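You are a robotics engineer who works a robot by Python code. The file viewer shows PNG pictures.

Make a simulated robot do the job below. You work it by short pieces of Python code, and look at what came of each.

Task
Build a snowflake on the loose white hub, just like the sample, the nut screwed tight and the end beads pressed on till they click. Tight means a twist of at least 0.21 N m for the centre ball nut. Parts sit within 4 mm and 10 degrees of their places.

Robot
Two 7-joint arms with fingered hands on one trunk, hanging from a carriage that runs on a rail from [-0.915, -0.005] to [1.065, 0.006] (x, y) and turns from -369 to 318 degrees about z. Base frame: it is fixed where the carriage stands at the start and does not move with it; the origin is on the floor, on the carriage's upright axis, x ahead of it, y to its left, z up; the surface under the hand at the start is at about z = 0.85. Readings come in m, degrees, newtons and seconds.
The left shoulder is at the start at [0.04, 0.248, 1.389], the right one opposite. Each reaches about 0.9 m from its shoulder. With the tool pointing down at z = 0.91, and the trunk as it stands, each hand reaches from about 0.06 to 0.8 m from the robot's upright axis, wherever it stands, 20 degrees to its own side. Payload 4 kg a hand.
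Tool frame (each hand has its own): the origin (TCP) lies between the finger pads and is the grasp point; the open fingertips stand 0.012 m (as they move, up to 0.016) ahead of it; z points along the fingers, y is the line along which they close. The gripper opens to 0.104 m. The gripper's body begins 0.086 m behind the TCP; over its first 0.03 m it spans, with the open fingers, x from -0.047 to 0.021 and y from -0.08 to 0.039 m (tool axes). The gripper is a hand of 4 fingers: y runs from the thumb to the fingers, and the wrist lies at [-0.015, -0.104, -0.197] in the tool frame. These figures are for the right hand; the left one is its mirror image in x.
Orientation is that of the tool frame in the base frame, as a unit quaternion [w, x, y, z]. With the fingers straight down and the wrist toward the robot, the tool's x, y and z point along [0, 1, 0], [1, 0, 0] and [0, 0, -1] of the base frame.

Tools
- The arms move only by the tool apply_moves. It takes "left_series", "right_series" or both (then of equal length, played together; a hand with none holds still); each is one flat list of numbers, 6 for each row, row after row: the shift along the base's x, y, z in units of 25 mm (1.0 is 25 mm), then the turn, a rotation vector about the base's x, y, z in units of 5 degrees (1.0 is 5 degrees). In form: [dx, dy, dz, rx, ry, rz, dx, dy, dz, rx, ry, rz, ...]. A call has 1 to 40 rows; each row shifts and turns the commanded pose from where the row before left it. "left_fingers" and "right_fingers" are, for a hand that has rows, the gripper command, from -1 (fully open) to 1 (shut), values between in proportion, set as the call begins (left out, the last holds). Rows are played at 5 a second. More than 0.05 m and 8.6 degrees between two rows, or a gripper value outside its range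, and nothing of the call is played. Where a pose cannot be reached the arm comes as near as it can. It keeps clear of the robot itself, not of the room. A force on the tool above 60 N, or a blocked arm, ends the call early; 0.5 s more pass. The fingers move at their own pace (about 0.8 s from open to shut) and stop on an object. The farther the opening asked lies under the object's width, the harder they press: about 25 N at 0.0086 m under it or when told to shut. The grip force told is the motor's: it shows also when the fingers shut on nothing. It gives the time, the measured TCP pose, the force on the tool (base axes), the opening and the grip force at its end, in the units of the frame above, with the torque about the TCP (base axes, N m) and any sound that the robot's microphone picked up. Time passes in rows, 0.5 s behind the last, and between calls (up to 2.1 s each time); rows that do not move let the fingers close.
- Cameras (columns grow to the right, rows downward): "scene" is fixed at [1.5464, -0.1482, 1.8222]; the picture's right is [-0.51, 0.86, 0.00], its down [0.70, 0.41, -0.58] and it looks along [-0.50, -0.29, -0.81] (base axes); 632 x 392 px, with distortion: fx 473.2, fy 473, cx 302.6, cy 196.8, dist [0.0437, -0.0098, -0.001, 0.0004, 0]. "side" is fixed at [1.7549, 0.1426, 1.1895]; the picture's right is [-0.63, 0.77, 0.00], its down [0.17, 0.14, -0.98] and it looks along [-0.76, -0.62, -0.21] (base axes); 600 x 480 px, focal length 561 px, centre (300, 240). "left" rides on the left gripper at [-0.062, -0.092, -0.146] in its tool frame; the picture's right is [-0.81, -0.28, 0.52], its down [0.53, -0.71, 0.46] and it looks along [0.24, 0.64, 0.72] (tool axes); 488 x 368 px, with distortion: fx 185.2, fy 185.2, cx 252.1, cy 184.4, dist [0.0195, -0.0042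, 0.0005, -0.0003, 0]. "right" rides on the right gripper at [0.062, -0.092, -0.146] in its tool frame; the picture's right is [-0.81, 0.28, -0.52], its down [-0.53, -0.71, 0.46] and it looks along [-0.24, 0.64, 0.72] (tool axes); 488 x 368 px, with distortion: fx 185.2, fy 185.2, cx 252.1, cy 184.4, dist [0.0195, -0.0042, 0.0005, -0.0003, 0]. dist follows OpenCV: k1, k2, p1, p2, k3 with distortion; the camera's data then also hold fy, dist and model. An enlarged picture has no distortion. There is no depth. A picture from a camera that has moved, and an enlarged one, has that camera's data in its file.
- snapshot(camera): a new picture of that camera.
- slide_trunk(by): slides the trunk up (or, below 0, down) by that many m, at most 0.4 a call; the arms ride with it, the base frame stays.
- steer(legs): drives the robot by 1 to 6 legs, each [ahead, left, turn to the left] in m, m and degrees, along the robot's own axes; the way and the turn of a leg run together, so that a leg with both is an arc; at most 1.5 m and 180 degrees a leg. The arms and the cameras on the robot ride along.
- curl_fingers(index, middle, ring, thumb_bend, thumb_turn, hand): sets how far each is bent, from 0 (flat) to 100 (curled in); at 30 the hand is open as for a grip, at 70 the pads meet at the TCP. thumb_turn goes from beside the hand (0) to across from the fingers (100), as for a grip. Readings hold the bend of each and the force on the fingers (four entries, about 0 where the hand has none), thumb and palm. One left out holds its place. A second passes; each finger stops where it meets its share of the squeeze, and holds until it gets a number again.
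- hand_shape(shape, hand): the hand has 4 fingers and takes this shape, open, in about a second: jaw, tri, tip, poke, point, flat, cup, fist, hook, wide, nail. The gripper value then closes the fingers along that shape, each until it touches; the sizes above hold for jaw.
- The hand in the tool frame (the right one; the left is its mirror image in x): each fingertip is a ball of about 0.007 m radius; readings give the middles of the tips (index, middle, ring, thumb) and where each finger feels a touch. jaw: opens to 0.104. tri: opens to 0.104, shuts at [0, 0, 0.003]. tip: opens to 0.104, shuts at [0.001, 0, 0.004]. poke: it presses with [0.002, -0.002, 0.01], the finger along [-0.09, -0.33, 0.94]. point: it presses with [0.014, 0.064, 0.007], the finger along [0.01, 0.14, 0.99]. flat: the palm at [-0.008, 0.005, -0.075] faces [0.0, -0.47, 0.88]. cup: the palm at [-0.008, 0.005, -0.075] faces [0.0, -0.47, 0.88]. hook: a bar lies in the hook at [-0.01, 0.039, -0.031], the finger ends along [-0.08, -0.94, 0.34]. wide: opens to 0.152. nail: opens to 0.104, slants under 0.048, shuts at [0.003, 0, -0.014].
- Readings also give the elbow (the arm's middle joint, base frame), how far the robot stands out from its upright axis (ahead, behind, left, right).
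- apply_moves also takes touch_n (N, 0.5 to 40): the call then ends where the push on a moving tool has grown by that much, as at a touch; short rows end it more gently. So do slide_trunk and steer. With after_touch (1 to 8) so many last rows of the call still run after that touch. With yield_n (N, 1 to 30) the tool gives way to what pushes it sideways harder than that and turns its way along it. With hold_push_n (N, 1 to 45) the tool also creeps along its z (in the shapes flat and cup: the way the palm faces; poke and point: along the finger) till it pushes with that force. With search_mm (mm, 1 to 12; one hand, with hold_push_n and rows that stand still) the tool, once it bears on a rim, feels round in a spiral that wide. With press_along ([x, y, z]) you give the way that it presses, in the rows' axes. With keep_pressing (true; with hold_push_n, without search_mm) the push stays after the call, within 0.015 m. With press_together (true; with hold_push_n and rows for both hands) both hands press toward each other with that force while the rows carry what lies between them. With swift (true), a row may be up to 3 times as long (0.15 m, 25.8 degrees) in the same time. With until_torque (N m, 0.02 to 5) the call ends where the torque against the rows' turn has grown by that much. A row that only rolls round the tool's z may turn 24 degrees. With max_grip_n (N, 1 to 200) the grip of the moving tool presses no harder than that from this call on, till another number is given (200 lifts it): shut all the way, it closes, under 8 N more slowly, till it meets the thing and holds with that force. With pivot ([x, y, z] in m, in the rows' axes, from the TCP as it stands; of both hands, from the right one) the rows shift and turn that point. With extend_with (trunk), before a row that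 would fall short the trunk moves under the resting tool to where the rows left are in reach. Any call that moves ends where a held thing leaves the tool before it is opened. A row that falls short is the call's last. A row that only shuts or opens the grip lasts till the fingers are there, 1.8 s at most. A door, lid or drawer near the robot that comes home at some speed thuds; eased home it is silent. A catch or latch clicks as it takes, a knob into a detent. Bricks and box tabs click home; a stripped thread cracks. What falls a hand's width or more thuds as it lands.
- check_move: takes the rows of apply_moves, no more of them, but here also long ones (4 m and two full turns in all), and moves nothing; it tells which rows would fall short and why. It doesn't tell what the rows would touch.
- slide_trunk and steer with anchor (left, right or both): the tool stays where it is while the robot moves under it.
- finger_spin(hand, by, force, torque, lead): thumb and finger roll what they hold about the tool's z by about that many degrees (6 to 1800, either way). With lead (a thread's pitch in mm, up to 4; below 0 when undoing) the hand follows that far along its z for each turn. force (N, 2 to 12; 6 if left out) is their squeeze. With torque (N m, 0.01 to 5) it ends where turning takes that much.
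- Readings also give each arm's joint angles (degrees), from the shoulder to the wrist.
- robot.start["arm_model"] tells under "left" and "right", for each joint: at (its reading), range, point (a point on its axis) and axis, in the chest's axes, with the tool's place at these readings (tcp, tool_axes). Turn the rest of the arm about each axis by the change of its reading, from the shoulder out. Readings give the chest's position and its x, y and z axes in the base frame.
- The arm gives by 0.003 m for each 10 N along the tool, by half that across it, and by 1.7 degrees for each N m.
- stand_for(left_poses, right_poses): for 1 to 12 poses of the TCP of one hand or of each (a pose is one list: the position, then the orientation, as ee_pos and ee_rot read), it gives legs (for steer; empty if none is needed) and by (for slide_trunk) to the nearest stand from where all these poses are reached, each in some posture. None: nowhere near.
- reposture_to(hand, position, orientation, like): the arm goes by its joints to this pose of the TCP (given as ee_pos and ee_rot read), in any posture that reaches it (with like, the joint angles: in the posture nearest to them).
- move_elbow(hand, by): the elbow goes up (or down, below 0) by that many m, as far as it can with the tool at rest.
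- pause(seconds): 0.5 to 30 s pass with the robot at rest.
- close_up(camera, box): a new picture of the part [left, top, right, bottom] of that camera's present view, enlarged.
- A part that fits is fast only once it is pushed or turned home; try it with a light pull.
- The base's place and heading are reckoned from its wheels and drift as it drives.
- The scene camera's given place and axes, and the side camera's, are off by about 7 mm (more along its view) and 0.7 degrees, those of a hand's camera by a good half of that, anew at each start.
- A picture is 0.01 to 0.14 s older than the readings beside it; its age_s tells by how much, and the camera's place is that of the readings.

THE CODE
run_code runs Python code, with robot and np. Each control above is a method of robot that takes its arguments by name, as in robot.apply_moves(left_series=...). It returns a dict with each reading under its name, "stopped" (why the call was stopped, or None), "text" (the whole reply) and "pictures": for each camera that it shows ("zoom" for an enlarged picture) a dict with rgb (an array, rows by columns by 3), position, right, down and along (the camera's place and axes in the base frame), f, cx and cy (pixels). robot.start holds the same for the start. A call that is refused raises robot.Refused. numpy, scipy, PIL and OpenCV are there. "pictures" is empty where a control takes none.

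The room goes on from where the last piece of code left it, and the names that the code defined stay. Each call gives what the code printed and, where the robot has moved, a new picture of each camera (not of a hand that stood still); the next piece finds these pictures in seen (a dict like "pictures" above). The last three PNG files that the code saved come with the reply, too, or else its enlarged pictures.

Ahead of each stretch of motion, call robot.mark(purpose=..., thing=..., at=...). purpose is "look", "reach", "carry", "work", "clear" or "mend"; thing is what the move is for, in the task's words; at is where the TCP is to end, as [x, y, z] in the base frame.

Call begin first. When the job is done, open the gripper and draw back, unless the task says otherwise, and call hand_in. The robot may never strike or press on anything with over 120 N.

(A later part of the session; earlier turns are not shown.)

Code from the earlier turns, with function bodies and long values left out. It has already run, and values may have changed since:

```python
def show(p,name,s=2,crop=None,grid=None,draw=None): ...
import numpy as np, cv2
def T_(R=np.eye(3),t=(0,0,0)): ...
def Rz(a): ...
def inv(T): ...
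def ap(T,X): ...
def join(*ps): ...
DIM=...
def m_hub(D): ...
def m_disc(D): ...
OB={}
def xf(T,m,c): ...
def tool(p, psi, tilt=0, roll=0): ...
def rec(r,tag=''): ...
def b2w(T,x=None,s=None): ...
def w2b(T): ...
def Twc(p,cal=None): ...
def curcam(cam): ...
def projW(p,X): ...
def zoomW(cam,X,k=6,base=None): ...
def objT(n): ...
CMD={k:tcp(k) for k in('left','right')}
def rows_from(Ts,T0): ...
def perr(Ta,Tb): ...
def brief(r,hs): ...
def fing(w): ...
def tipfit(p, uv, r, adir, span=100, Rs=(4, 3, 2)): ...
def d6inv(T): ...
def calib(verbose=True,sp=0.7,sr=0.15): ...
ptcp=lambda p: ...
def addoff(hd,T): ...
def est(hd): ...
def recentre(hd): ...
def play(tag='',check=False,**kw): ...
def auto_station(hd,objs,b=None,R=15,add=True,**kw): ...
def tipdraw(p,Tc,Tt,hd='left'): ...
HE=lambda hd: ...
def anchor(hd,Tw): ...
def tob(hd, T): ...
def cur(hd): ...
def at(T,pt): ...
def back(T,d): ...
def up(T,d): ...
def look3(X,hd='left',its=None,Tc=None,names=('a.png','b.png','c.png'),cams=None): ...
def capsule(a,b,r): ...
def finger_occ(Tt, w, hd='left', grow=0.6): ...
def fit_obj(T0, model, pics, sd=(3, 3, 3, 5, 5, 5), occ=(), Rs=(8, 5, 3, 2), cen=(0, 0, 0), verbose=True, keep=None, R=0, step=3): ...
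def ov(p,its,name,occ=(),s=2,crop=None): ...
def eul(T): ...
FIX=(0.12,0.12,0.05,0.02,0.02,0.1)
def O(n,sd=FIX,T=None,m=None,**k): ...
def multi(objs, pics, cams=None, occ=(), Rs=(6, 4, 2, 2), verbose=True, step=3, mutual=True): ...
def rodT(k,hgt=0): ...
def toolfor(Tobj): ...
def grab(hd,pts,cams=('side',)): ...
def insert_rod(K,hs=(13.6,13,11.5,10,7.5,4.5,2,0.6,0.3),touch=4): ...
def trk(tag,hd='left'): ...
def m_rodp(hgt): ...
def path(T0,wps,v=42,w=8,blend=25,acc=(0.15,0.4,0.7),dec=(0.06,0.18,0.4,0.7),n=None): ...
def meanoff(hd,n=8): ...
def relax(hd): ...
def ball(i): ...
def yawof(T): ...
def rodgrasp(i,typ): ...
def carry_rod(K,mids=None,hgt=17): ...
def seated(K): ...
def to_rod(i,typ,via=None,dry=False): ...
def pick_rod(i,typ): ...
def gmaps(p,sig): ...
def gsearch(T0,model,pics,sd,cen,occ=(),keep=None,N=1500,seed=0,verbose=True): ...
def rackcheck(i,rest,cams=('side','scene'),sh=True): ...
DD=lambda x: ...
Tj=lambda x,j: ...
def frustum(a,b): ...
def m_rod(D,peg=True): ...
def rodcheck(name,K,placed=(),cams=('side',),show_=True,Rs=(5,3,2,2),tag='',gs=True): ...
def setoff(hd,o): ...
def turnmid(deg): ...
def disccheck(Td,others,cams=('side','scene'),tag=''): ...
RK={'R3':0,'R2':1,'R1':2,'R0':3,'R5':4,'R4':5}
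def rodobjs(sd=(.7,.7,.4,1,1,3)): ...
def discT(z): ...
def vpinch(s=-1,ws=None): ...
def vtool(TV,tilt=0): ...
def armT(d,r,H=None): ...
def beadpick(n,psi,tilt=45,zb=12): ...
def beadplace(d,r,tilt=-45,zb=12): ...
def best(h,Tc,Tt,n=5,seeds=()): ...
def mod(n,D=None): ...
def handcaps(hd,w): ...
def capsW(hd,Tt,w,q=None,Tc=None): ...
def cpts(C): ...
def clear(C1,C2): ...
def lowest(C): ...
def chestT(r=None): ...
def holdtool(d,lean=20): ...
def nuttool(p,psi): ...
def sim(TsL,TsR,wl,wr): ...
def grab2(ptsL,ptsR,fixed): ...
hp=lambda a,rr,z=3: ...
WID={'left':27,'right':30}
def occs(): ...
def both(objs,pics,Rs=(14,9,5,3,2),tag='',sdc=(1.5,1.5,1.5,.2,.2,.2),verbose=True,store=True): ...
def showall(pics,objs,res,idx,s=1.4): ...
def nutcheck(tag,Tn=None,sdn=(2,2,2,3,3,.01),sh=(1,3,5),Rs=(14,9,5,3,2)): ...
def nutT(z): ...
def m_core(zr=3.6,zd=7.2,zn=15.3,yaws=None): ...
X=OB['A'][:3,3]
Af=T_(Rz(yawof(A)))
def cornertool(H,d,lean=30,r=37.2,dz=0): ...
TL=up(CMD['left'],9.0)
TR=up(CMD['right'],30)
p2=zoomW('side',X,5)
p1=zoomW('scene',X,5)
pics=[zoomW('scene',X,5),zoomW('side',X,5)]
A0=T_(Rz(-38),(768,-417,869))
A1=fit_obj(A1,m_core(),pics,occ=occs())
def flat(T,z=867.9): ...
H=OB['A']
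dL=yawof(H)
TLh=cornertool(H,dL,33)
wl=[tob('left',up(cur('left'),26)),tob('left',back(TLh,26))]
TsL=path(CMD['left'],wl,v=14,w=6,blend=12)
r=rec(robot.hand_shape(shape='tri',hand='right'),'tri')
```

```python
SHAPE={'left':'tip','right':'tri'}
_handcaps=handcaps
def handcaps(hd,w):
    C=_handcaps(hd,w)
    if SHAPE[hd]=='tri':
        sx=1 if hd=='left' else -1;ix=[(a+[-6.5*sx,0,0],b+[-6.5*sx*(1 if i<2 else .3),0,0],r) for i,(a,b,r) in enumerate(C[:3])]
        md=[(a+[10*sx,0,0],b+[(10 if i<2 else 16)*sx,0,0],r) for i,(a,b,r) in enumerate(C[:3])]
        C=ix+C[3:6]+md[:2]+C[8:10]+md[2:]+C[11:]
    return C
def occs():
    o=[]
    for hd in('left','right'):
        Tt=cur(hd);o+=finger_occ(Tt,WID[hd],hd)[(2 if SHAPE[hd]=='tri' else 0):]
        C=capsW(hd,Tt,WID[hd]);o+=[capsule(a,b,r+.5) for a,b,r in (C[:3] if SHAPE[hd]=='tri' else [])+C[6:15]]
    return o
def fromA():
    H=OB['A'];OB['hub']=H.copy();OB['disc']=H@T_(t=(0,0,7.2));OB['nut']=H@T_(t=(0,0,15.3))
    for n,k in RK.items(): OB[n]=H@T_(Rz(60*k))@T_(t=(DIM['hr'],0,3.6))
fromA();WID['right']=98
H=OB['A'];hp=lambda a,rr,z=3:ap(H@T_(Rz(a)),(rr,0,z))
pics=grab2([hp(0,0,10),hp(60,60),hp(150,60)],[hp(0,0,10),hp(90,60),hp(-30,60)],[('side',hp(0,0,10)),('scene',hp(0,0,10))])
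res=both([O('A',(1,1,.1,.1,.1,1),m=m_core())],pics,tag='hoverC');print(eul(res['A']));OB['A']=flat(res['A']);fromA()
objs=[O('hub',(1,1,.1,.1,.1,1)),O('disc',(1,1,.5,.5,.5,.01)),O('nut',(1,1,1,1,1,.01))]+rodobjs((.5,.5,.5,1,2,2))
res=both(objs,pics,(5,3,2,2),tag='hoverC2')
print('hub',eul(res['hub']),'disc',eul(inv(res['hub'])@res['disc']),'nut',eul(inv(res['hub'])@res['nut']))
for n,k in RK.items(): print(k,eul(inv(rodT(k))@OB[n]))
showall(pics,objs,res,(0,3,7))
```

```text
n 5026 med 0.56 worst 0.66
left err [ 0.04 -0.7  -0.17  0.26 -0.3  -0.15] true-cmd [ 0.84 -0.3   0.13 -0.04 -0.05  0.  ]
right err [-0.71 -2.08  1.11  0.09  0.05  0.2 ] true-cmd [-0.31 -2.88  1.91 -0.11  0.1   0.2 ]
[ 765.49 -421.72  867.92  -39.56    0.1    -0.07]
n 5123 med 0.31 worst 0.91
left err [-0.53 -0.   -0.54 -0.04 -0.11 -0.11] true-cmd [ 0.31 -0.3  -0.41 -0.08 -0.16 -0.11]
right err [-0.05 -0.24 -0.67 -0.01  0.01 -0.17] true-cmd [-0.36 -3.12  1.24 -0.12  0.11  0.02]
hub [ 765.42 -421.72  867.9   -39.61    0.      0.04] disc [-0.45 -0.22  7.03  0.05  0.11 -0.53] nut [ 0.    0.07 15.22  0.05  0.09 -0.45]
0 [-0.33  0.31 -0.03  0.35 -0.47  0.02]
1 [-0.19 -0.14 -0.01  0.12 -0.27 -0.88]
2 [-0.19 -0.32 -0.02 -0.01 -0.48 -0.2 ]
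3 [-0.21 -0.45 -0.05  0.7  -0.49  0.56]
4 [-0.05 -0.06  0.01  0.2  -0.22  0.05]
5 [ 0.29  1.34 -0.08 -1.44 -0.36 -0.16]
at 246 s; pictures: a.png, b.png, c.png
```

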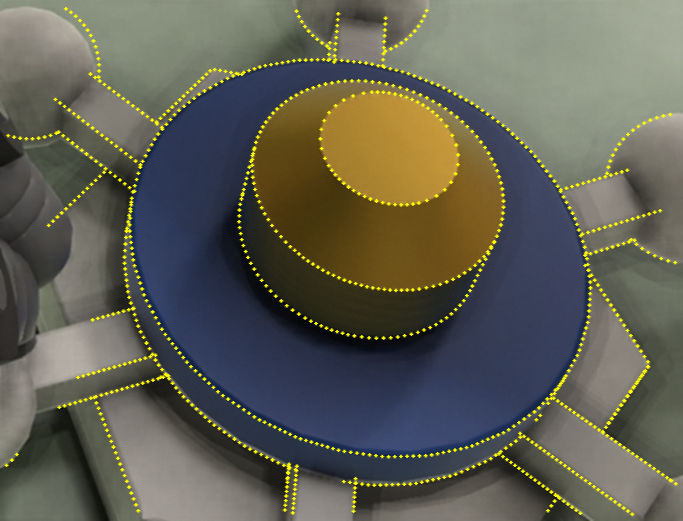

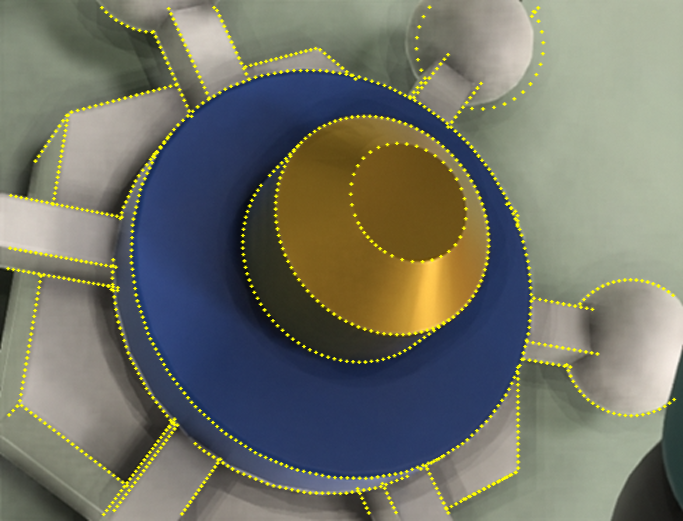

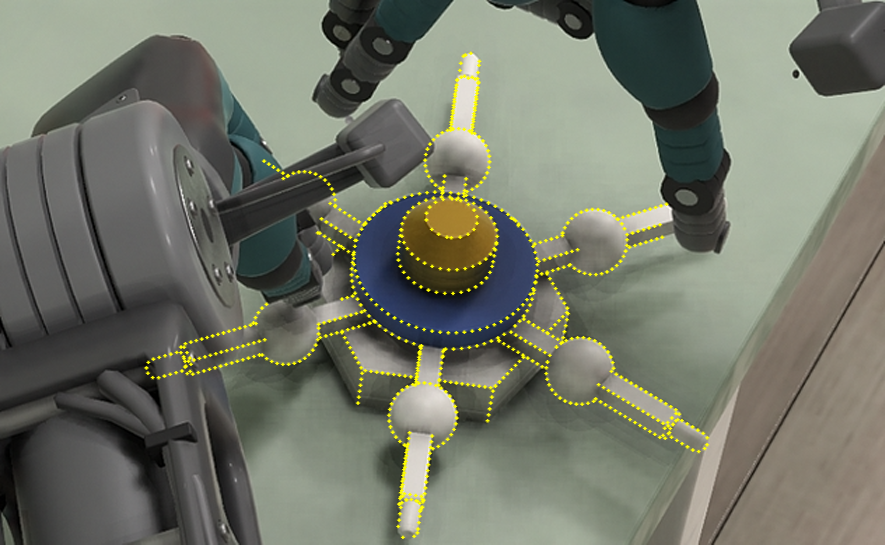

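```python
H=OB['hub'];hp=lambda a,rr,z=3:ap(H@T_(Rz(a)),(rr,0,z))
pics5=grab2([hp(-60,70)],[hp(-60,70)],[('side',hp(-60,60))])
T5=gsearch(rodT(5),m_rod(DIM,False),pics5,(.3,.3,.3,.5,1,4),(0,0,0),occ=occs()+[ap(objT('disc'),q) for q in m_disc(DIM)(np.array([100.,200,500]))[3]])
OB['R4']=T5
objs=[O('hub'),O('disc'),O('nut')]+[O(n,(.4,.4,.3,1,1,2) if k==5 else FIX,m=m_rod(DIM,False)) for n,k in RK.items()]
res=multi(objs,pics5,None,occs(),(6,4,2,2));OB['R4']=res['R4'];print(eul(inv(rodT(5))@OB['R4']))
showall(pics5,objs,res,(0,1,2))
```

```text
search [-0.04 -0.31  0.03 -0.11  1.1   3.55] score 1.14
le:hub 36/0.65 le:disc 79/0.87 le:nut 64/1.06 le:R3 0/0.00 le:R5 0/0.00 le:R4 138/0.75 ri:hub 7/2.37 ri:disc 31/1.03 ri:nut 59/1.36 ri:R3 12/1.04 ri:R5 0/0.00 ri:R4 180/0.23 si:hub 105/0.20 si:disc 143/0.46 si:nut 116/0.40 si:R3 86/0.36 si:R2 116/0.27 si:R1 99/0.33 si:R0 49/0.17 si:R5 18/0.45 si:R4 29/0.26
   R4 d [-0.02 -0.    0.01  0.44  0.14  0.54] sd [0.18 0.07 0.13 0.67 0.32 0.16]
[-0.03 -0.61  0.11  4.09  1.24  0.38]
at 249 s; pictures: a.png, b.png, c.png
```

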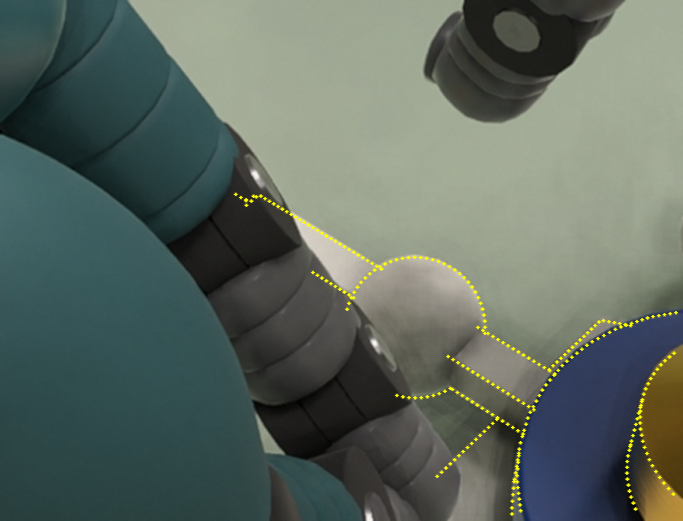

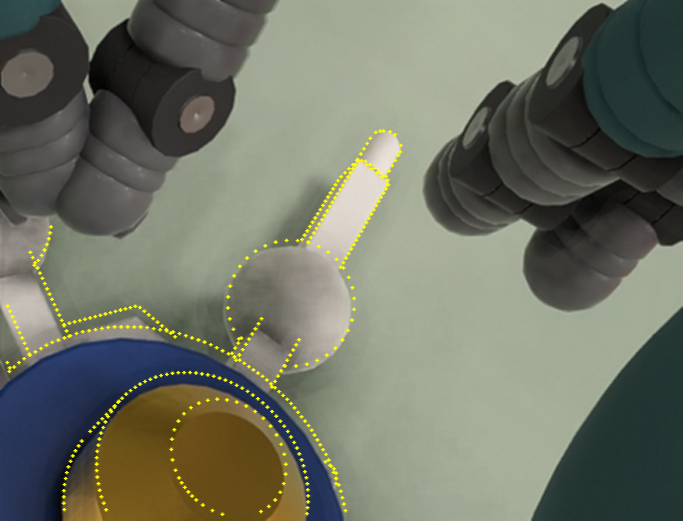

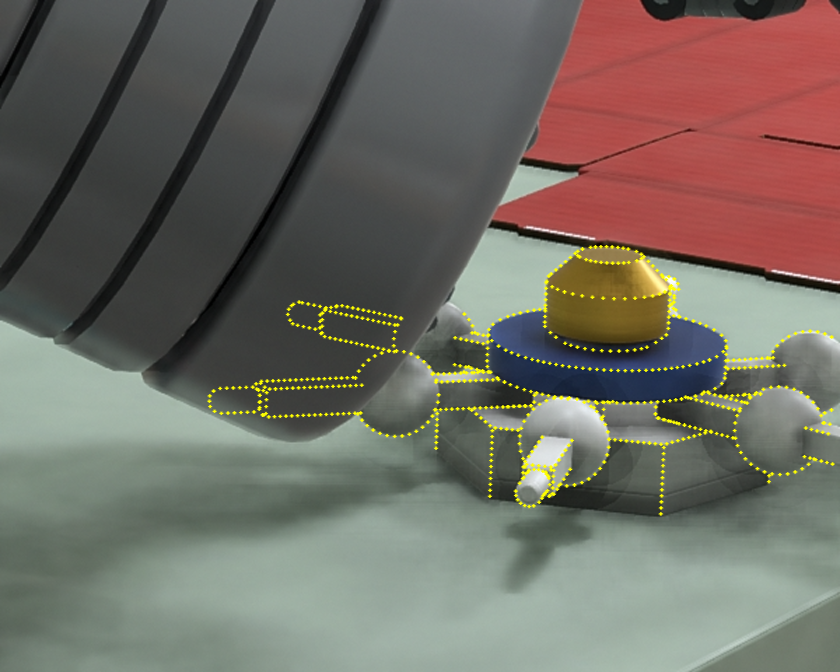

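```python
_grab=grab
def grab(hd,pts,cams=('side',)):
    ps=_grab(hd,pts,cams)
    for p in ps:
        if p['cam']==hd:p['Twc']=cur(hd)@HE(hd)
    return ps
for p in pics5:
    if p['cam'] in('left','right'):p['Twc']=cur(p['cam'])@HE(p['cam'])
T5=gsearch(rodT(5),m_rod(DIM,False),pics5,(.3,.3,.3,.5,1,4),(0,0,0),occ=occs()+[ap(objT('disc'),q) for q in m_disc(DIM)(np.array([100.,200,500]))[3]])
OB['R4']=T5
objs=[O('hub',(1,1,.1,.1,.1,1)),O('disc',(1,1,.5,.5,.5,.01)),O('nut',(1,1,1,1,1,.01))]+rodobjs((.5,.5,.5,1,2,2))
res=both(objs,pics+pics5,(5,3,2,2),tag='hoverC3')
for n,k in RK.items(): print(k,eul(inv(rodT(k))@OB[n@0] if 0 else inv(rodT(k))@OB[n]),'tip',ap(inv(rodT(k))@OB[n],(77,0,0)).round(1))
showall(pics5+pics,objs,res,(1,6,8))
```

```text
search [-0.04 -0.   -0.13  0.04 -0.47  4.41] score 1.38
n 6520 med 0.29 worst 0.74
left err [-0.08 -0.04 -0.06  0.04 -0.06 -0.03] true-cmd [ 0.23 -0.33 -0.47 -0.04 -0.22 -0.14]
right err [ 0.    0.03 -0.01 -0.02  0.02 -0.05] true-cmd [-0.36 -3.09  1.23 -0.14  0.13 -0.02]
0 [-0.37  0.3  -0.05  0.44 -0.67 -0.07] tip [76.6  0.9  0.9]
1 [-0.19 -0.14 -0.    0.14 -0.27 -1.01] tip [76.8  0.1  0.4]
2 [-0.19 -0.33 -0.02 -0.01 -0.49 -0.18] tip [76.8 -0.3  0.6]
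3 [-0.28 -0.5   0.    0.73 -0.48  0.81] tip [76.7  0.5  0.6]
4 [-0.05 -0.07  0.03  0.3  -0.23  0.06] tip [77.   0.3  0.3]
5 [-0.46 -0.05 -0.14  4.55 -0.73  0.39] tip [76.3  6.1  0.8]
at 249 s; pictures: a.png, b.png, c.png
```

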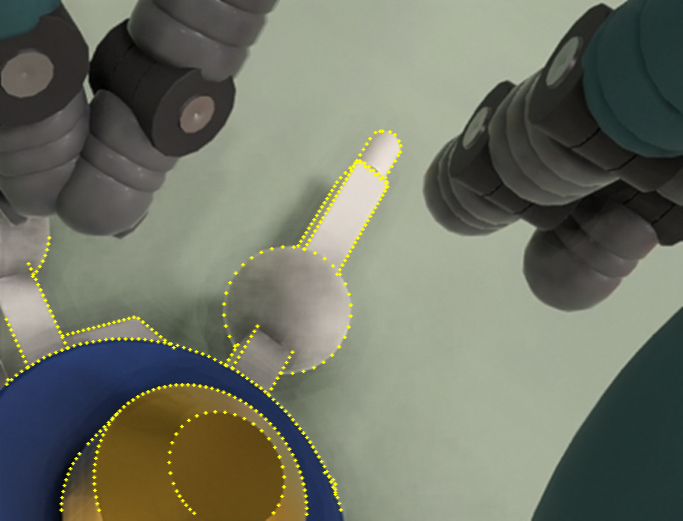

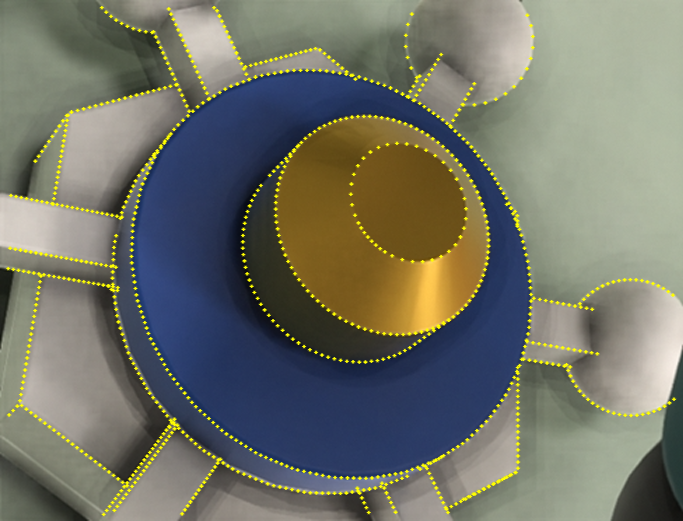

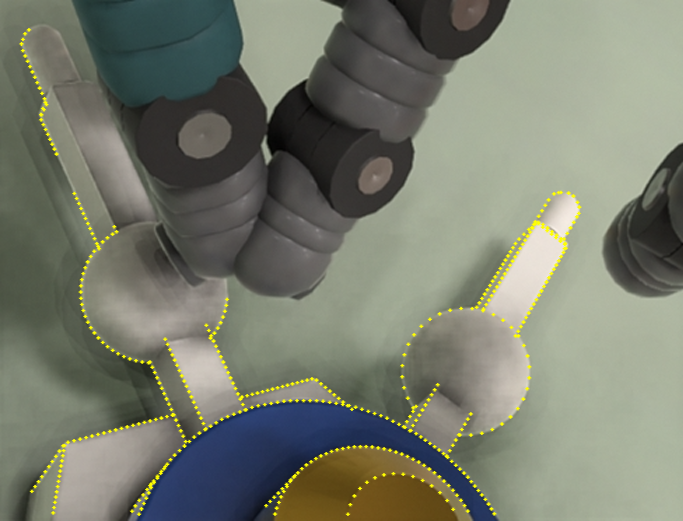

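```python
H=flat(OB['hub']);Xn=H[:3,3]+[0,0,15.2]
def tritool(Xn,psi,h=10.0): return at(tool(np.asarray(Xn,float)+[0,0,h],psi),(-0.5,0.9,3.6))
TR=tritool(Xn,-45)
def idxtool(X,R): return at(T_(R,X),(-0.5,6.5,3.7))
RL=cur('left')[:3,:3]
push=lambda lat,dz=0:idxtool(ap(rodT(5),(59,lat,0.3+dz)),RL)
TsR=path(CMD['right'],[tob('right',up(TR,30)),tob('right',TR)],v=14,w=8,blend=10)
TsL=path(CMD['left'],[tob('left',push(21,26)),tob('left',push(19))],v=16,w=8,blend=12,n=len(TsR))
print(len(TsR),[b2w(T)[:3,3].round(0).tolist() for T in TsR]);print([b2w(T)[:3,3].round(0).tolist() for T in TsL])
sim(TsL,TsR,0,42);sim(TsL[:3],TsR[:3],0,90)
print(lowest(capsW('left',push(19),0)))
sim([tob('left',push(8))],TsR[-1:],0,30)
for psi in(-45,-60,-75,-90,-100,-110): sim([tob('left',cornertool(H,yawof(H),33))],[tob('right',tritool(Xn,psi))],23,30)
```

```text
12 [[747.0, -407.0, 925.0], [748.0, -408.0, 925.0], [751.0, -409.0, 925.0], [754.0, -411.0, 925.0], [757.0, -413.0, 925.0], [761.0, -415.0, 925.0], [764.0, -417.0, 925.0], [765.0, -418.0, 914.0], [765.0, -418.0, 904.0], [765.0, -418.0, 899.0], [765.0, -418.0, 896.0], [765.0, -418.0, 895.0]]
[[801.0, -455.0, 900.0], [799.0, -458.0, 900.0], [796.0, -465.0, 900.0], [792.0, -474.0, 900.0], [788.0, -483.0, 901.0], [783.0, -492.0, 901.0], [779.0, -500.0, 898.0], [777.0, -502.0, 888.0], [777.0, -502.0, 881.0], [776.0, -502.0, 877.0], [776.0, -502.0, 876.0], [776.0, -502.0, 875.0]]
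clear [38.6, 37.0, 34.5, 29.8, 28.2, 30.3, 32.5, 32.2, 31.0, 30.4, 30.1, 30.0] margin 44 29
clear [27.5, 23.5, 18.7] margin 45 29
(np.float64(863.6), 0)
clear [28.4] margin 38 42
clear [6.6] margin 43 42
clear [8.6] margin 43 38
clear [9.9] margin 43 36
clear [8.7] margin 43 35
clear [9.1] margin 43 36
clear [6.5] margin 43 34
at 249 s; pictures: none, as the robot has not moved
```

```python
robot.mark(purpose='mend',thing='skewed rod and centre ball nut',at=(TsR[-1][:3,3]/1000).round(4).tolist())
r=play('toNut',left=TsL,right=TsR,right_fingers=fing(42),max_grip_n=25);WID['right']=42;print(r['right_fingertips'])
def core(tag,ptsL,ptsR,sh=(0,1,2),sdh=(1.5,1.5,.1,.1,.1,2),Rs=(12,8,5,3,2),fixed=True,sdr=(.3,.3,.3,1,1,1.5),search=None):
    # whole core first, then rod by rod
    H0=objT('hub');rel={n:inv(H0)@objT(n) for n in list(RK)+['disc','nut']+ON}
    X=ap(H0,(0,0,10));pics=grab2(ptsL,ptsR,[('side',X),('scene',X)] if fixed else [])
    def m(c): return join(m_hub({**DIM,'sh':22})(c),*[xf(T,m_rod(DIM,False) if n[0]=='R' else mod(n),c) for n,T in rel.items()])
    if search: H0=gsearch(H0,m,[p for p in pics if p['cam'] in('side','scene')],search,(0,0,0),occ=occs())
    res=both([O('A',sdh,T=H0,m=m)],pics,Rs,tag=tag);H=res['A'];OB['hub']=H.copy()
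    for n,T in rel.items():OB[n]=H@T
    objs=[O('hub',(.3,.3,.1,.1,.1,.4)),O('disc',(.3,.3,.2,.2,.2,.01)),O('nut',(.3,.3,.3,.3,.3,.01))]+rodobjs(sdr)+[O(n,(.4,.4,.4,1.5,1.5,1.5)) for n in ON]
    res=both(objs,pics,(6,4,3,2),tag=tag+'2',verbose=False)
    print('hub',eul(OB['hub']),'nut',eul(inv(OB['hub'])@OB['nut'])[:3],'tips',{k:ap(inv(rodT(k))@OB[n],(77,0,0))[1:].round(1).tolist() for n,k in RK.items()})
    if sh: showall(pics,objs,res,sh)
    return pics
ON=[]
H=OB['hub'];hp=lambda a,rr,z=3:ap(objT('hub')@T_(Rz(a)),(rr,0,z))
pics=core('toNut',[hp(0,0,10),hp(0,70)],[hp(-60,70),hp(0,60),hp(60,60)],sh=(0,2,6))
print('nut in right',ap(inv(cur('right')),Xn+[0,0,10]).round(2),'index in rod',ap(inv(rodT(5))@cur('left'),(-0.5,6.5,3.7)).round(2))
```

```text
left W [ 776.6 -502.7  876. ] meas-cmd [ 0.43 -0.72  1.05  0.   -0.17 -0.04] F [0.4, -1.0, 1.0] M [0.0, 0.03, -0.01] w 0.0 g 24.9 ff [0.0, 0.0, 0.0, 0.0, 0.0, 0.1] elb [1.191, -0.2579, 1.0691] q [19.7, 16.2, -35.8, 81.0, 51.3, -47.9, 9.3]
right W [ 764.6 -418.1  896.1] meas-cmd [-0.85 -0.45  0.61 -0.31  0.05 -0.35] F [0.3, 0.4, -1.3] M [-0.03, 0.02, -0.03] w 0.0418 g 0.0 ff [0.0, 0.1, 0.0, 0.1, 0.0, 0.0] elb [0.4616, -0.0769, 1.1626] q [42.6, 38.0, -75.1, 101.7, 51.9, -44.7, -1.5]
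t 252.0 chest [0.9407, 0.006, 1.3597] stopped None ["left joints allow a turn about the tool's z of: [80.0, -140.0]", "right joints allow a turn about the tool's z of: [130.0, -170.0]"]
[[0.0072, 0.0282, 0.0043], [-0.0089, 0.0284, 0.0035], [-0.0242, -0.0071, -0.0566], [-0.0004, -0.0288, 0.0023]]
n 2844 med 0.27 worst 0.31
left err [-0.42 -0.68  0.72  0.04  0.03  0.06] true-cmd [-0.19 -1.02  0.25 -0.   -0.18 -0.08]
right err [ 0.09  0.11 -0.16 -0.16  0.06 -0.16] true-cmd [-0.26 -2.98  1.07 -0.3   0.19 -0.18]
hub [ 765.28 -421.77  867.85  -39.67   -0.02    0.11] nut [ 0.08  0.07 15.17] tips {0: [0.8, 0.7], 1: [0.1, 0.2], 2: [0.0, 0.4], 3: [0.6, 0.6], 4: [0.7, 0.5], 5: [6.2, 0.6]}
nut in right [-0.64  0.88  3.42] index in rod [59.57 18.68  0.68]
at 252 s; pictures: scene, right, left, side, a.png, b.png, c.png
```

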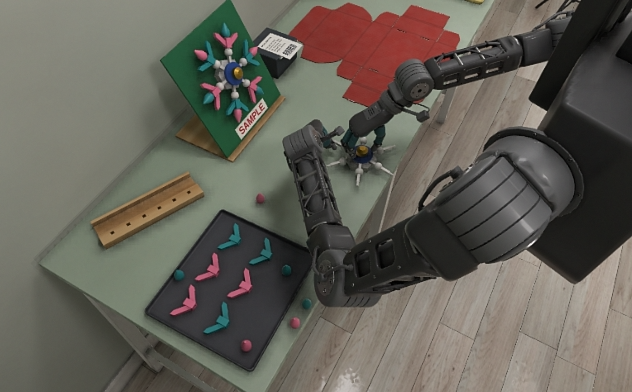

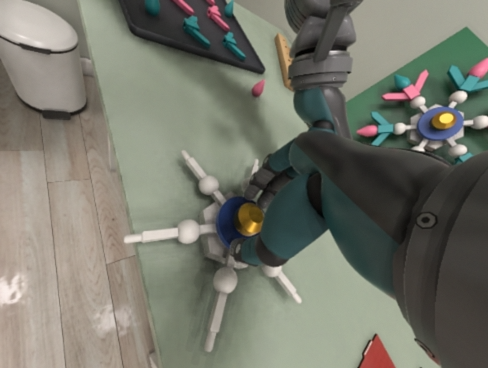

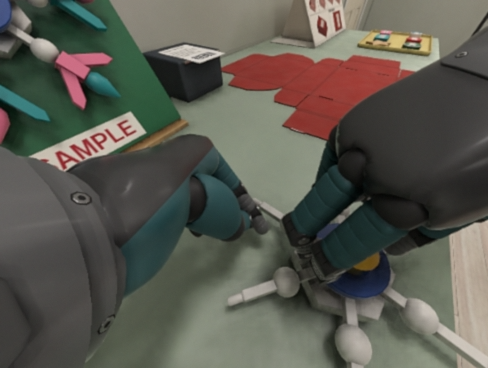

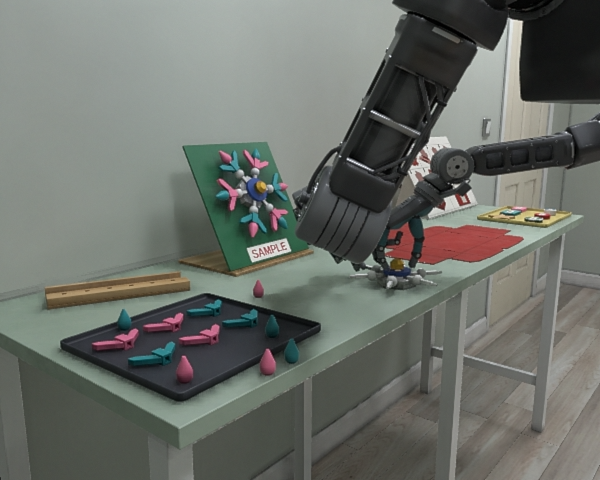

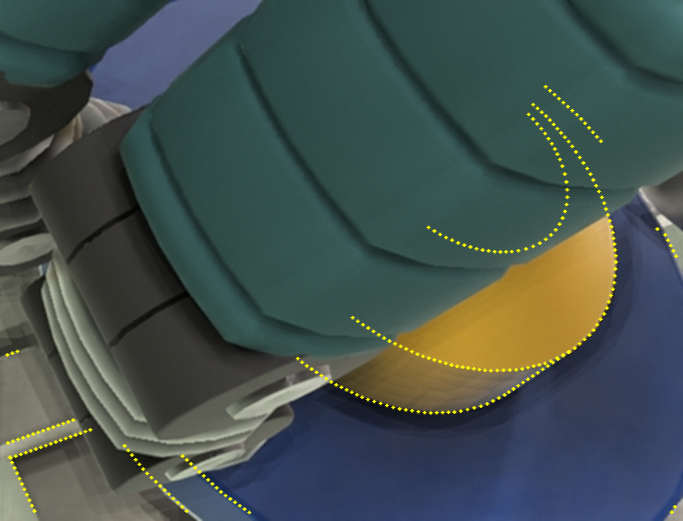

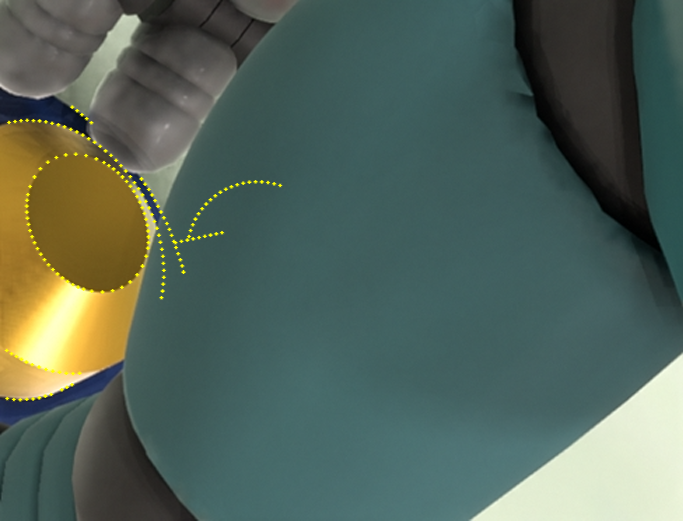

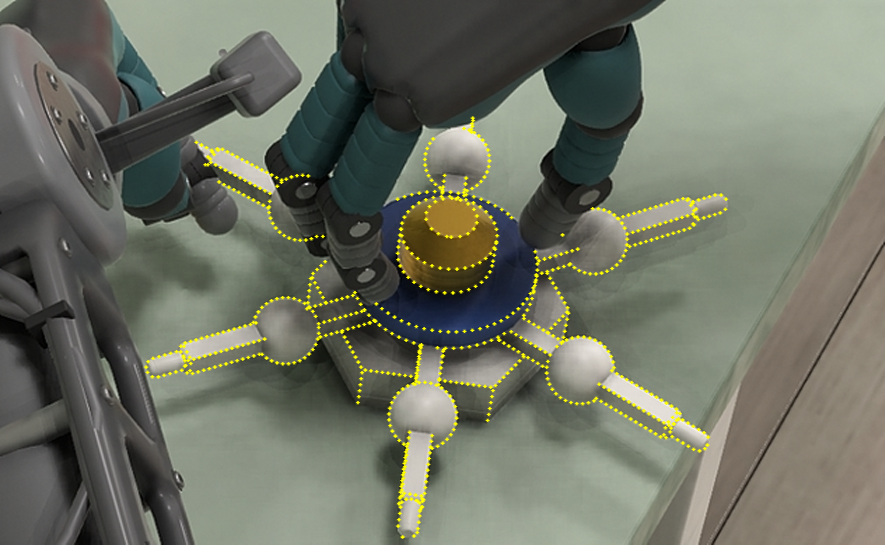

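```python
RL=cur('left')[:3,:3]
TsL=[CMD['left']]*4+path(CMD['left'],[tob('left',push(10.8,0.3))],v=2.5)
robot.mark(purpose='mend',thing='skewed rod',at=(TsL[-1][:3,3]/1000).round(4).tolist())
r=play('pushRod',left=TsL,right=[CMD['right']],right_fingers=1.0);WID['right']=29;print(r['right_fingertips'],r['right_touch'],r['left_touch'])
pics=core('pushRod',[hp(-60,80),hp(0,70)],[hp(0,60),hp(60,60),hp(120,60)],sh=(0,5,6),sdr=(.3,.3,.3,1,1,3),Rs=(14,10,6,3,2))
print('nut in right',ap(inv(cur('right'))@OB['nut'],(0,0,10)).round(2),'index in rod',ap(inv(rodT(5))@cur('left'),(-0.5,6.5,3.7)).round(2))
```

```text
left W [ 767.5 -501.2  873.6] meas-cmd [-1.   -1.07 -1.25  0.11 -0.21 -0.07] F [-0.5, -0.7, 0.1] M [-0.05, -0.01, -0.01] w 0.0 g 25.2 ff [0.0, 0.0, 0.0, 0.0, 0.0, 0.0] elb [1.1874, -0.2552, 1.068] q [20.0, 15.3, -36.2, 80.6, 50.3, -47.7, 10.0]
right W [ 764.5 -418.1  896.2] meas-cmd [-0.95 -0.45  0.71 -0.31  0.05 -0.35] F [-0.6, -0.4, 0.0] M [0.02, -0.04, 0.0] w 0.0228 g 18.0 ff [7.5, 8.8, 0.0, 0.1, 15.4, 0.0] elb [0.4616, -0.0769, 1.1626] q [42.6, 38.1, -75.1, 101.7, 51.9, -44.7, -1.5]
t 255.2 chest [0.9407, 0.0061, 1.3597] stopped None ["left joints allow a turn about the tool's z of: [80.0, -130.0]", "right joints allow a turn about the tool's z of: [130.0, -170.0]"]
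Traceback (most recent call last):
  File "code96", line 5, in <module>
    r=play('pushRod',left=TsL,right=[CMD['right']],right_fingers=1.0);WID['right']=29;print(r['right_fingertips'],r['right_touch'],r['left_touch'])
                                                                                                                                   ~^^^^^^^^^^^^^^
KeyError: 'left_touch'
at 255 s; pictures: scene, right, left, side
```

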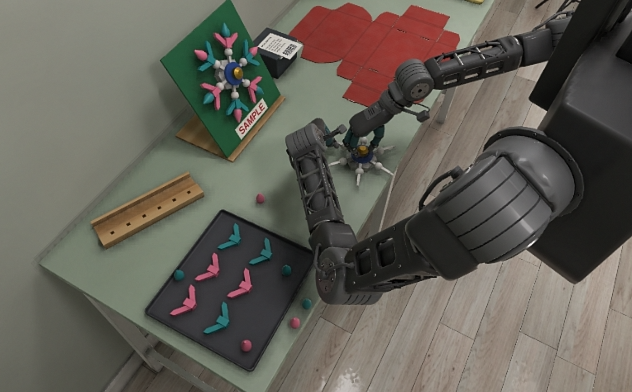

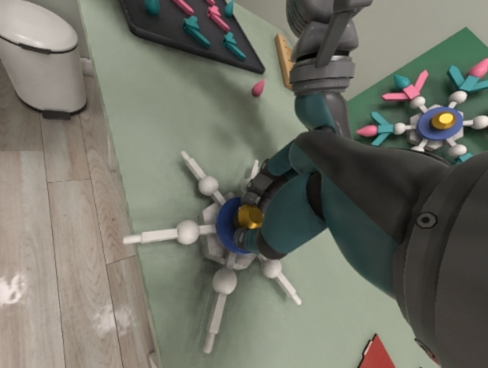

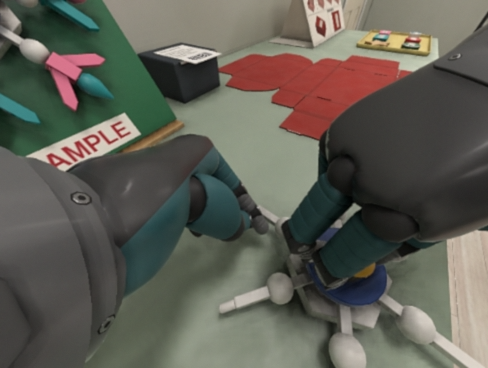

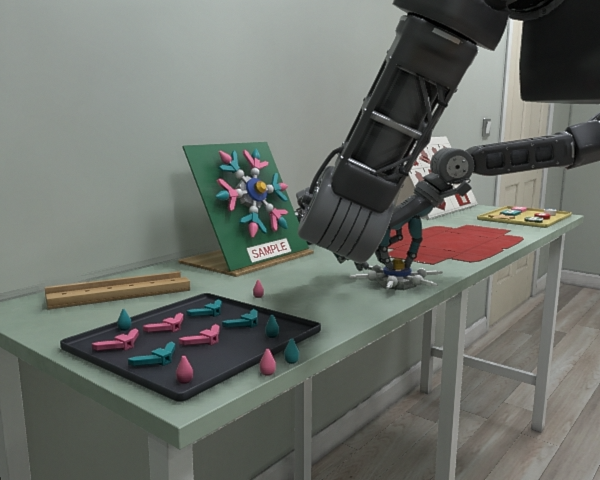

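```python
print(r['right_fingertips'],r['right_touch'],r['left_fingertips'])
pics=core('pushRod',[hp(-60,80),hp(0,70)],[hp(0,60),hp(60,60),hp(120,60)],sh=(0,5,6),sdr=(.3,.3,.3,1,1,3),Rs=(14,10,6,3,2))
print('nut in right',ap(inv(cur('right'))@OB['nut'],(0,0,10)).round(2),'index in rod',ap(inv(rodT(5))@cur('left'),(-0.5,6.5,3.7)).round(2))
```

```text
[[0.0085, 0.0174, 0.0039], [-0.0088, 0.0193, 0.004], [-0.0253, -0.0037, -0.066], [-0.0005, -0.0182, 0.0035]] [[0.0055, 0.0142, 0.0044], [-0.0062, 0.0152, 0.0043], None, [0.0004, -0.0142, 0.003]] [[-0.004, -0.0112, -0.0014], [0.0085, -0.0011, -0.0587], [0.0249, -0.0046, -0.0663], [0.0058, 0.0072, -0.0018]]
n 3132 med 0.32 worst 0.38
left err [ 0.36  0.69 -0.27  0.03 -0.04 -0.01] true-cmd [ 0.03 -0.21 -0.42  0.1  -0.22 -0.08]
right err [ 0.01  0.36  0.36 -0.1  -0.12 -0.05] true-cmd [-0.22 -2.63  1.41 -0.44  0.1  -0.26]
hub [ 764.83 -421.1   867.88  -39.86    0.05    0.07] nut [ 0.02  0.07 15.21] tips {0: [0.8, 0.3], 1: [0.2, 0.1], 2: [-0.1, 0.3], 3: [0.7, 0.4], 4: [0.7, 0.6], 5: [6.1, 0.6]}
nut in right [-0.73  0.25  3.77] index in rod [58.74 11.8   0.28]
at 255 s; pictures: a.png, b.png, c.png
```

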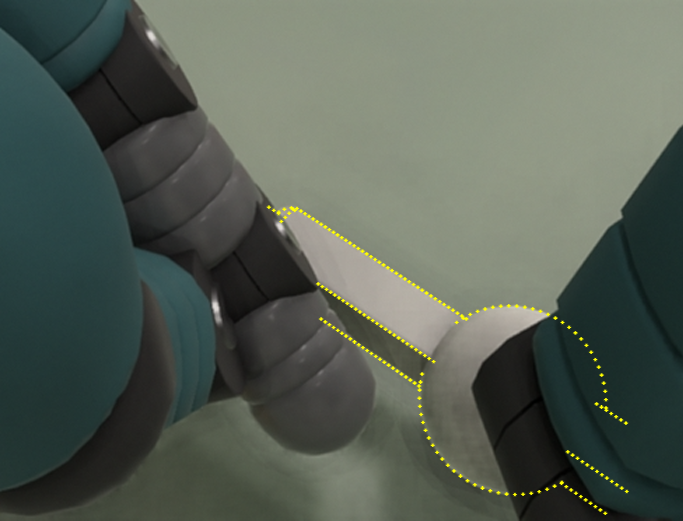

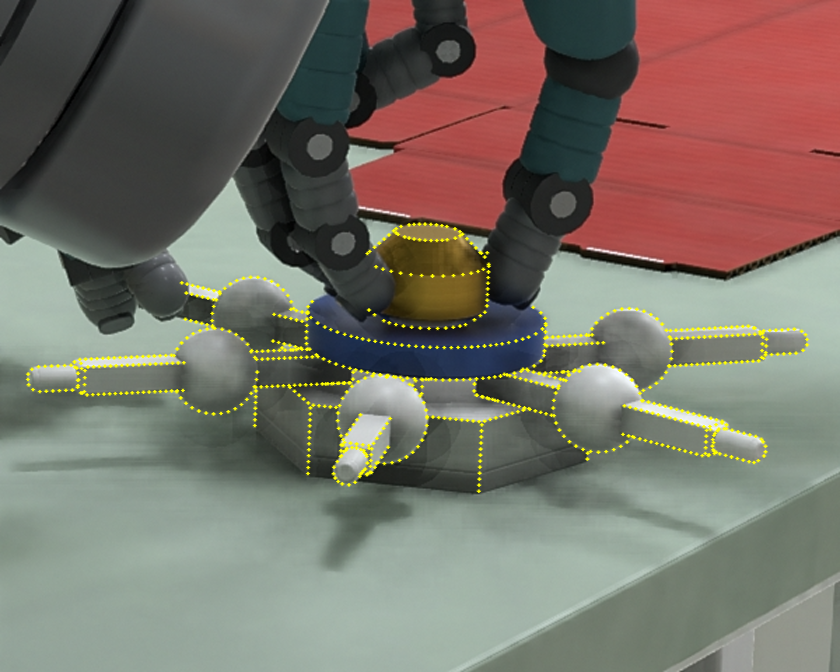

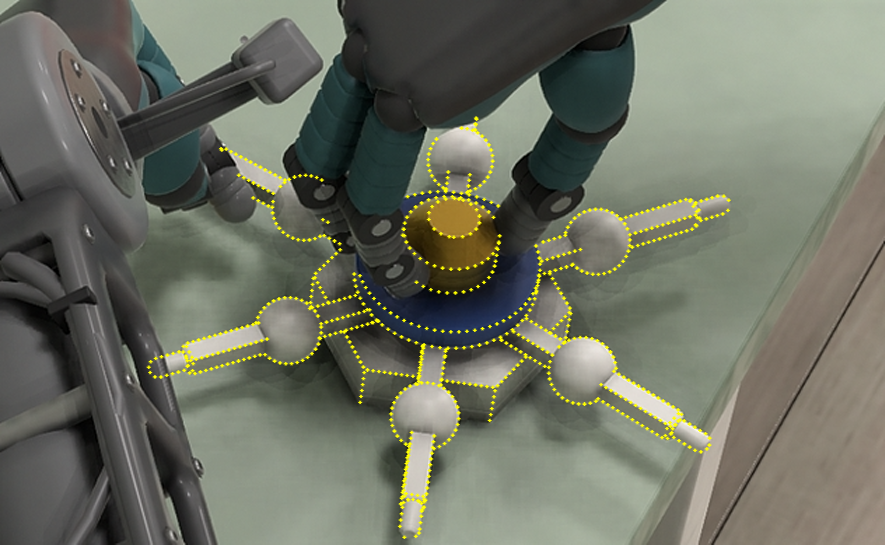

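```python
r=play('pushRod2',left=[CMD['left']]*2,left_fingers=fing(5));WID['left']=5;print(r['left_fingertips'],r.get('left_touch'))
pics=core('pushRod2',[hp(-60,80),hp(0,70)],[hp(0,60),hp(60,60),hp(120,60)],sh=None,sdr=(.3,.3,.3,1,1,3),Rs=(8,5,3,2))
def refitrod(k,pics,sd=(.2,.2,.2,.5,.7,4)):
    n=[a for a,b in RK.items() if b==k][0];oc=occs()+[ap(objT('disc'),q) for q in m_disc(DIM)(np.array([100.,200,500]))[3]]
    T=gsearch(rodT(k),m_rod(DIM,False),pics,sd,(0,0,0),occ=oc);OB[n]=fit_obj(T,m_rod(DIM,False),pics,(.2,.2,.2,.5,.7,1),occ=oc,Rs=(4,3,2));print(k,eul(inv(rodT(k))@OB[n]),ap(inv(rodT(k))@OB[n],(77,0,0)).round(1));return n
n=refitrod(5,pics)
ov(pics[0],[(OB[n],m_rod(DIM,False))],'a.png',occs(),1.5);ov(pics[6],[(OB[n],m_rod(DIM,False)),(OB['hub'],m_core())],'b.png',occs(),1.5)
```

```text
left W [ 767.5 -501.2  873.6] meas-cmd [-1.   -1.07 -1.25  0.11 -0.21 -0.07] F [0.8, 0.1, -0.2] M [-0.01, 0.02, 0.01] w 0.0016 g 0.1 ff [0.1, 0.1, 0.0, 0.0, 0.0, 0.0] elb [1.1874, -0.2552, 1.068] q [20.0, 15.3, -36.2, 80.6, 50.3, -47.7, 10.0]
t 256.3 chest [0.9408, 0.006, 1.3597] stopped None ["left joints allow a turn about the tool's z of: [80.0, -130.0]"]
[[-0.0046, -0.0063, -0.0025], [0.0082, -0.004, -0.0475], [0.0257, -0.0063, -0.0553], [0.0075, 0.0034, -0.0024]] None
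n 3151 med 0.27 worst 0.32
left err [ 0.07  0.08  0.19  0.   -0.01  0.01] true-cmd [ 0.05 -0.05 -0.26  0.08 -0.23 -0.12]
right err [ 0.05  0.02 -0.04 -0.01 -0.02 -0.03] true-cmd [-0.13 -2.69  1.34 -0.39  0.15 -0.28]
hub [ 764.86 -421.1   867.91  -39.87    0.03    0.06] nut [-0.    0.11 15.19] tips {0: [0.8, 0.3], 1: [0.1, 0.0], 2: [-0.1, 0.3], 3: [0.7, 0.3], 4: [0.7, 0.7], 5: [6.0, 0.5]}
search [-0.24 -0.1   0.    0.06 -0.01  4.41] score 1.46
fit n,med: [(187, 0.18), (0, 0), (0, 0), (0, 0), (0, 0), (72, 0.18), (59, 0.17)]
d [-0.2   0.06 -0.02 -0.17 -0.29  0.06] sd [0.09 0.14 0.15 0.43 0.28 0.21]
5 [-0.44 -0.05 -0.02  4.47 -0.29 -0.1 ] [76.3  6.   0.4]
at 256 s; pictures: scene, side, a.png, b.png
```

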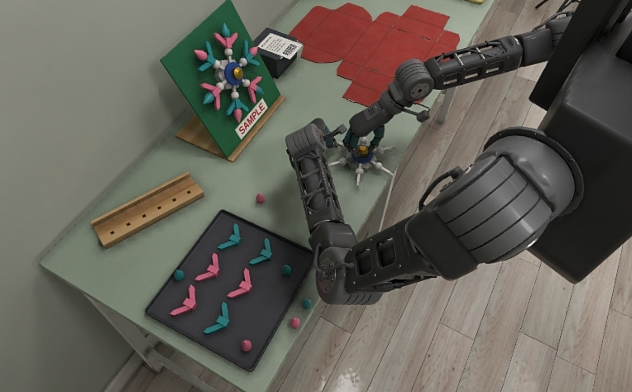

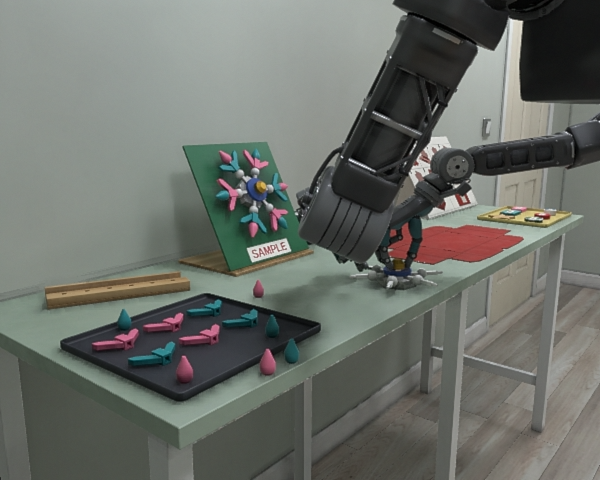

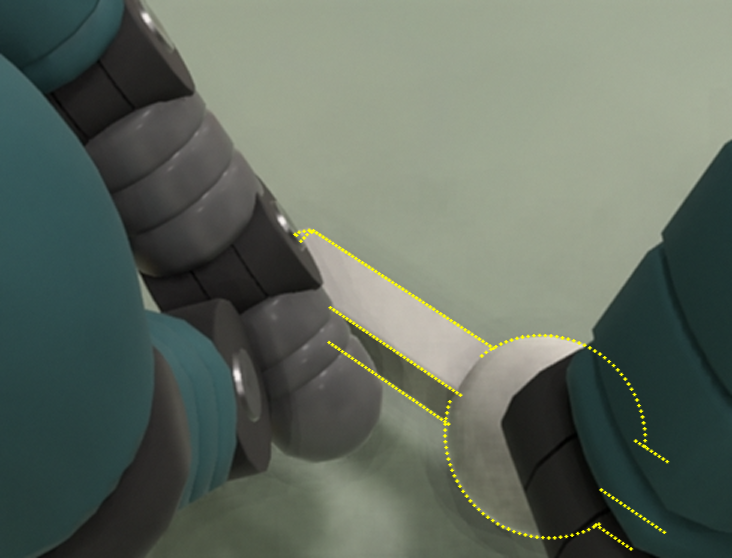

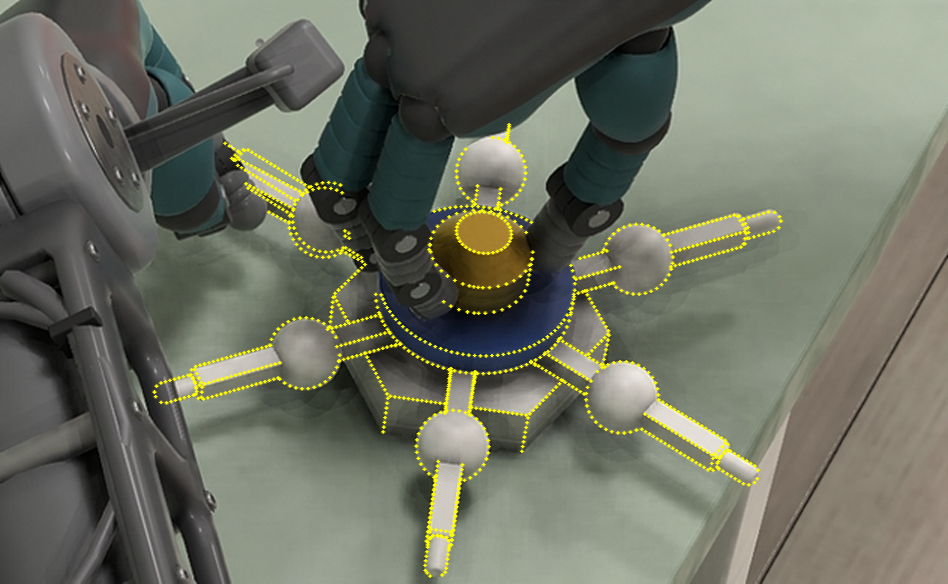

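```python
r2=robot.snapshot(camera='left');print({k:v for k,v in r2.items() if k.startswith('left') or k=='t'})
show(zoomW('side',cur('left')[:3,3],6),'a.png',1.5);show(zoomW('left',cur('left')[:3,3],4),'b.png',1.8);show(zoomW('scene',cur('left')[:3,3],6),'c.png',1.5)
```

```text
{}
at 256 s; pictures: a.png, b.png, c.png
```

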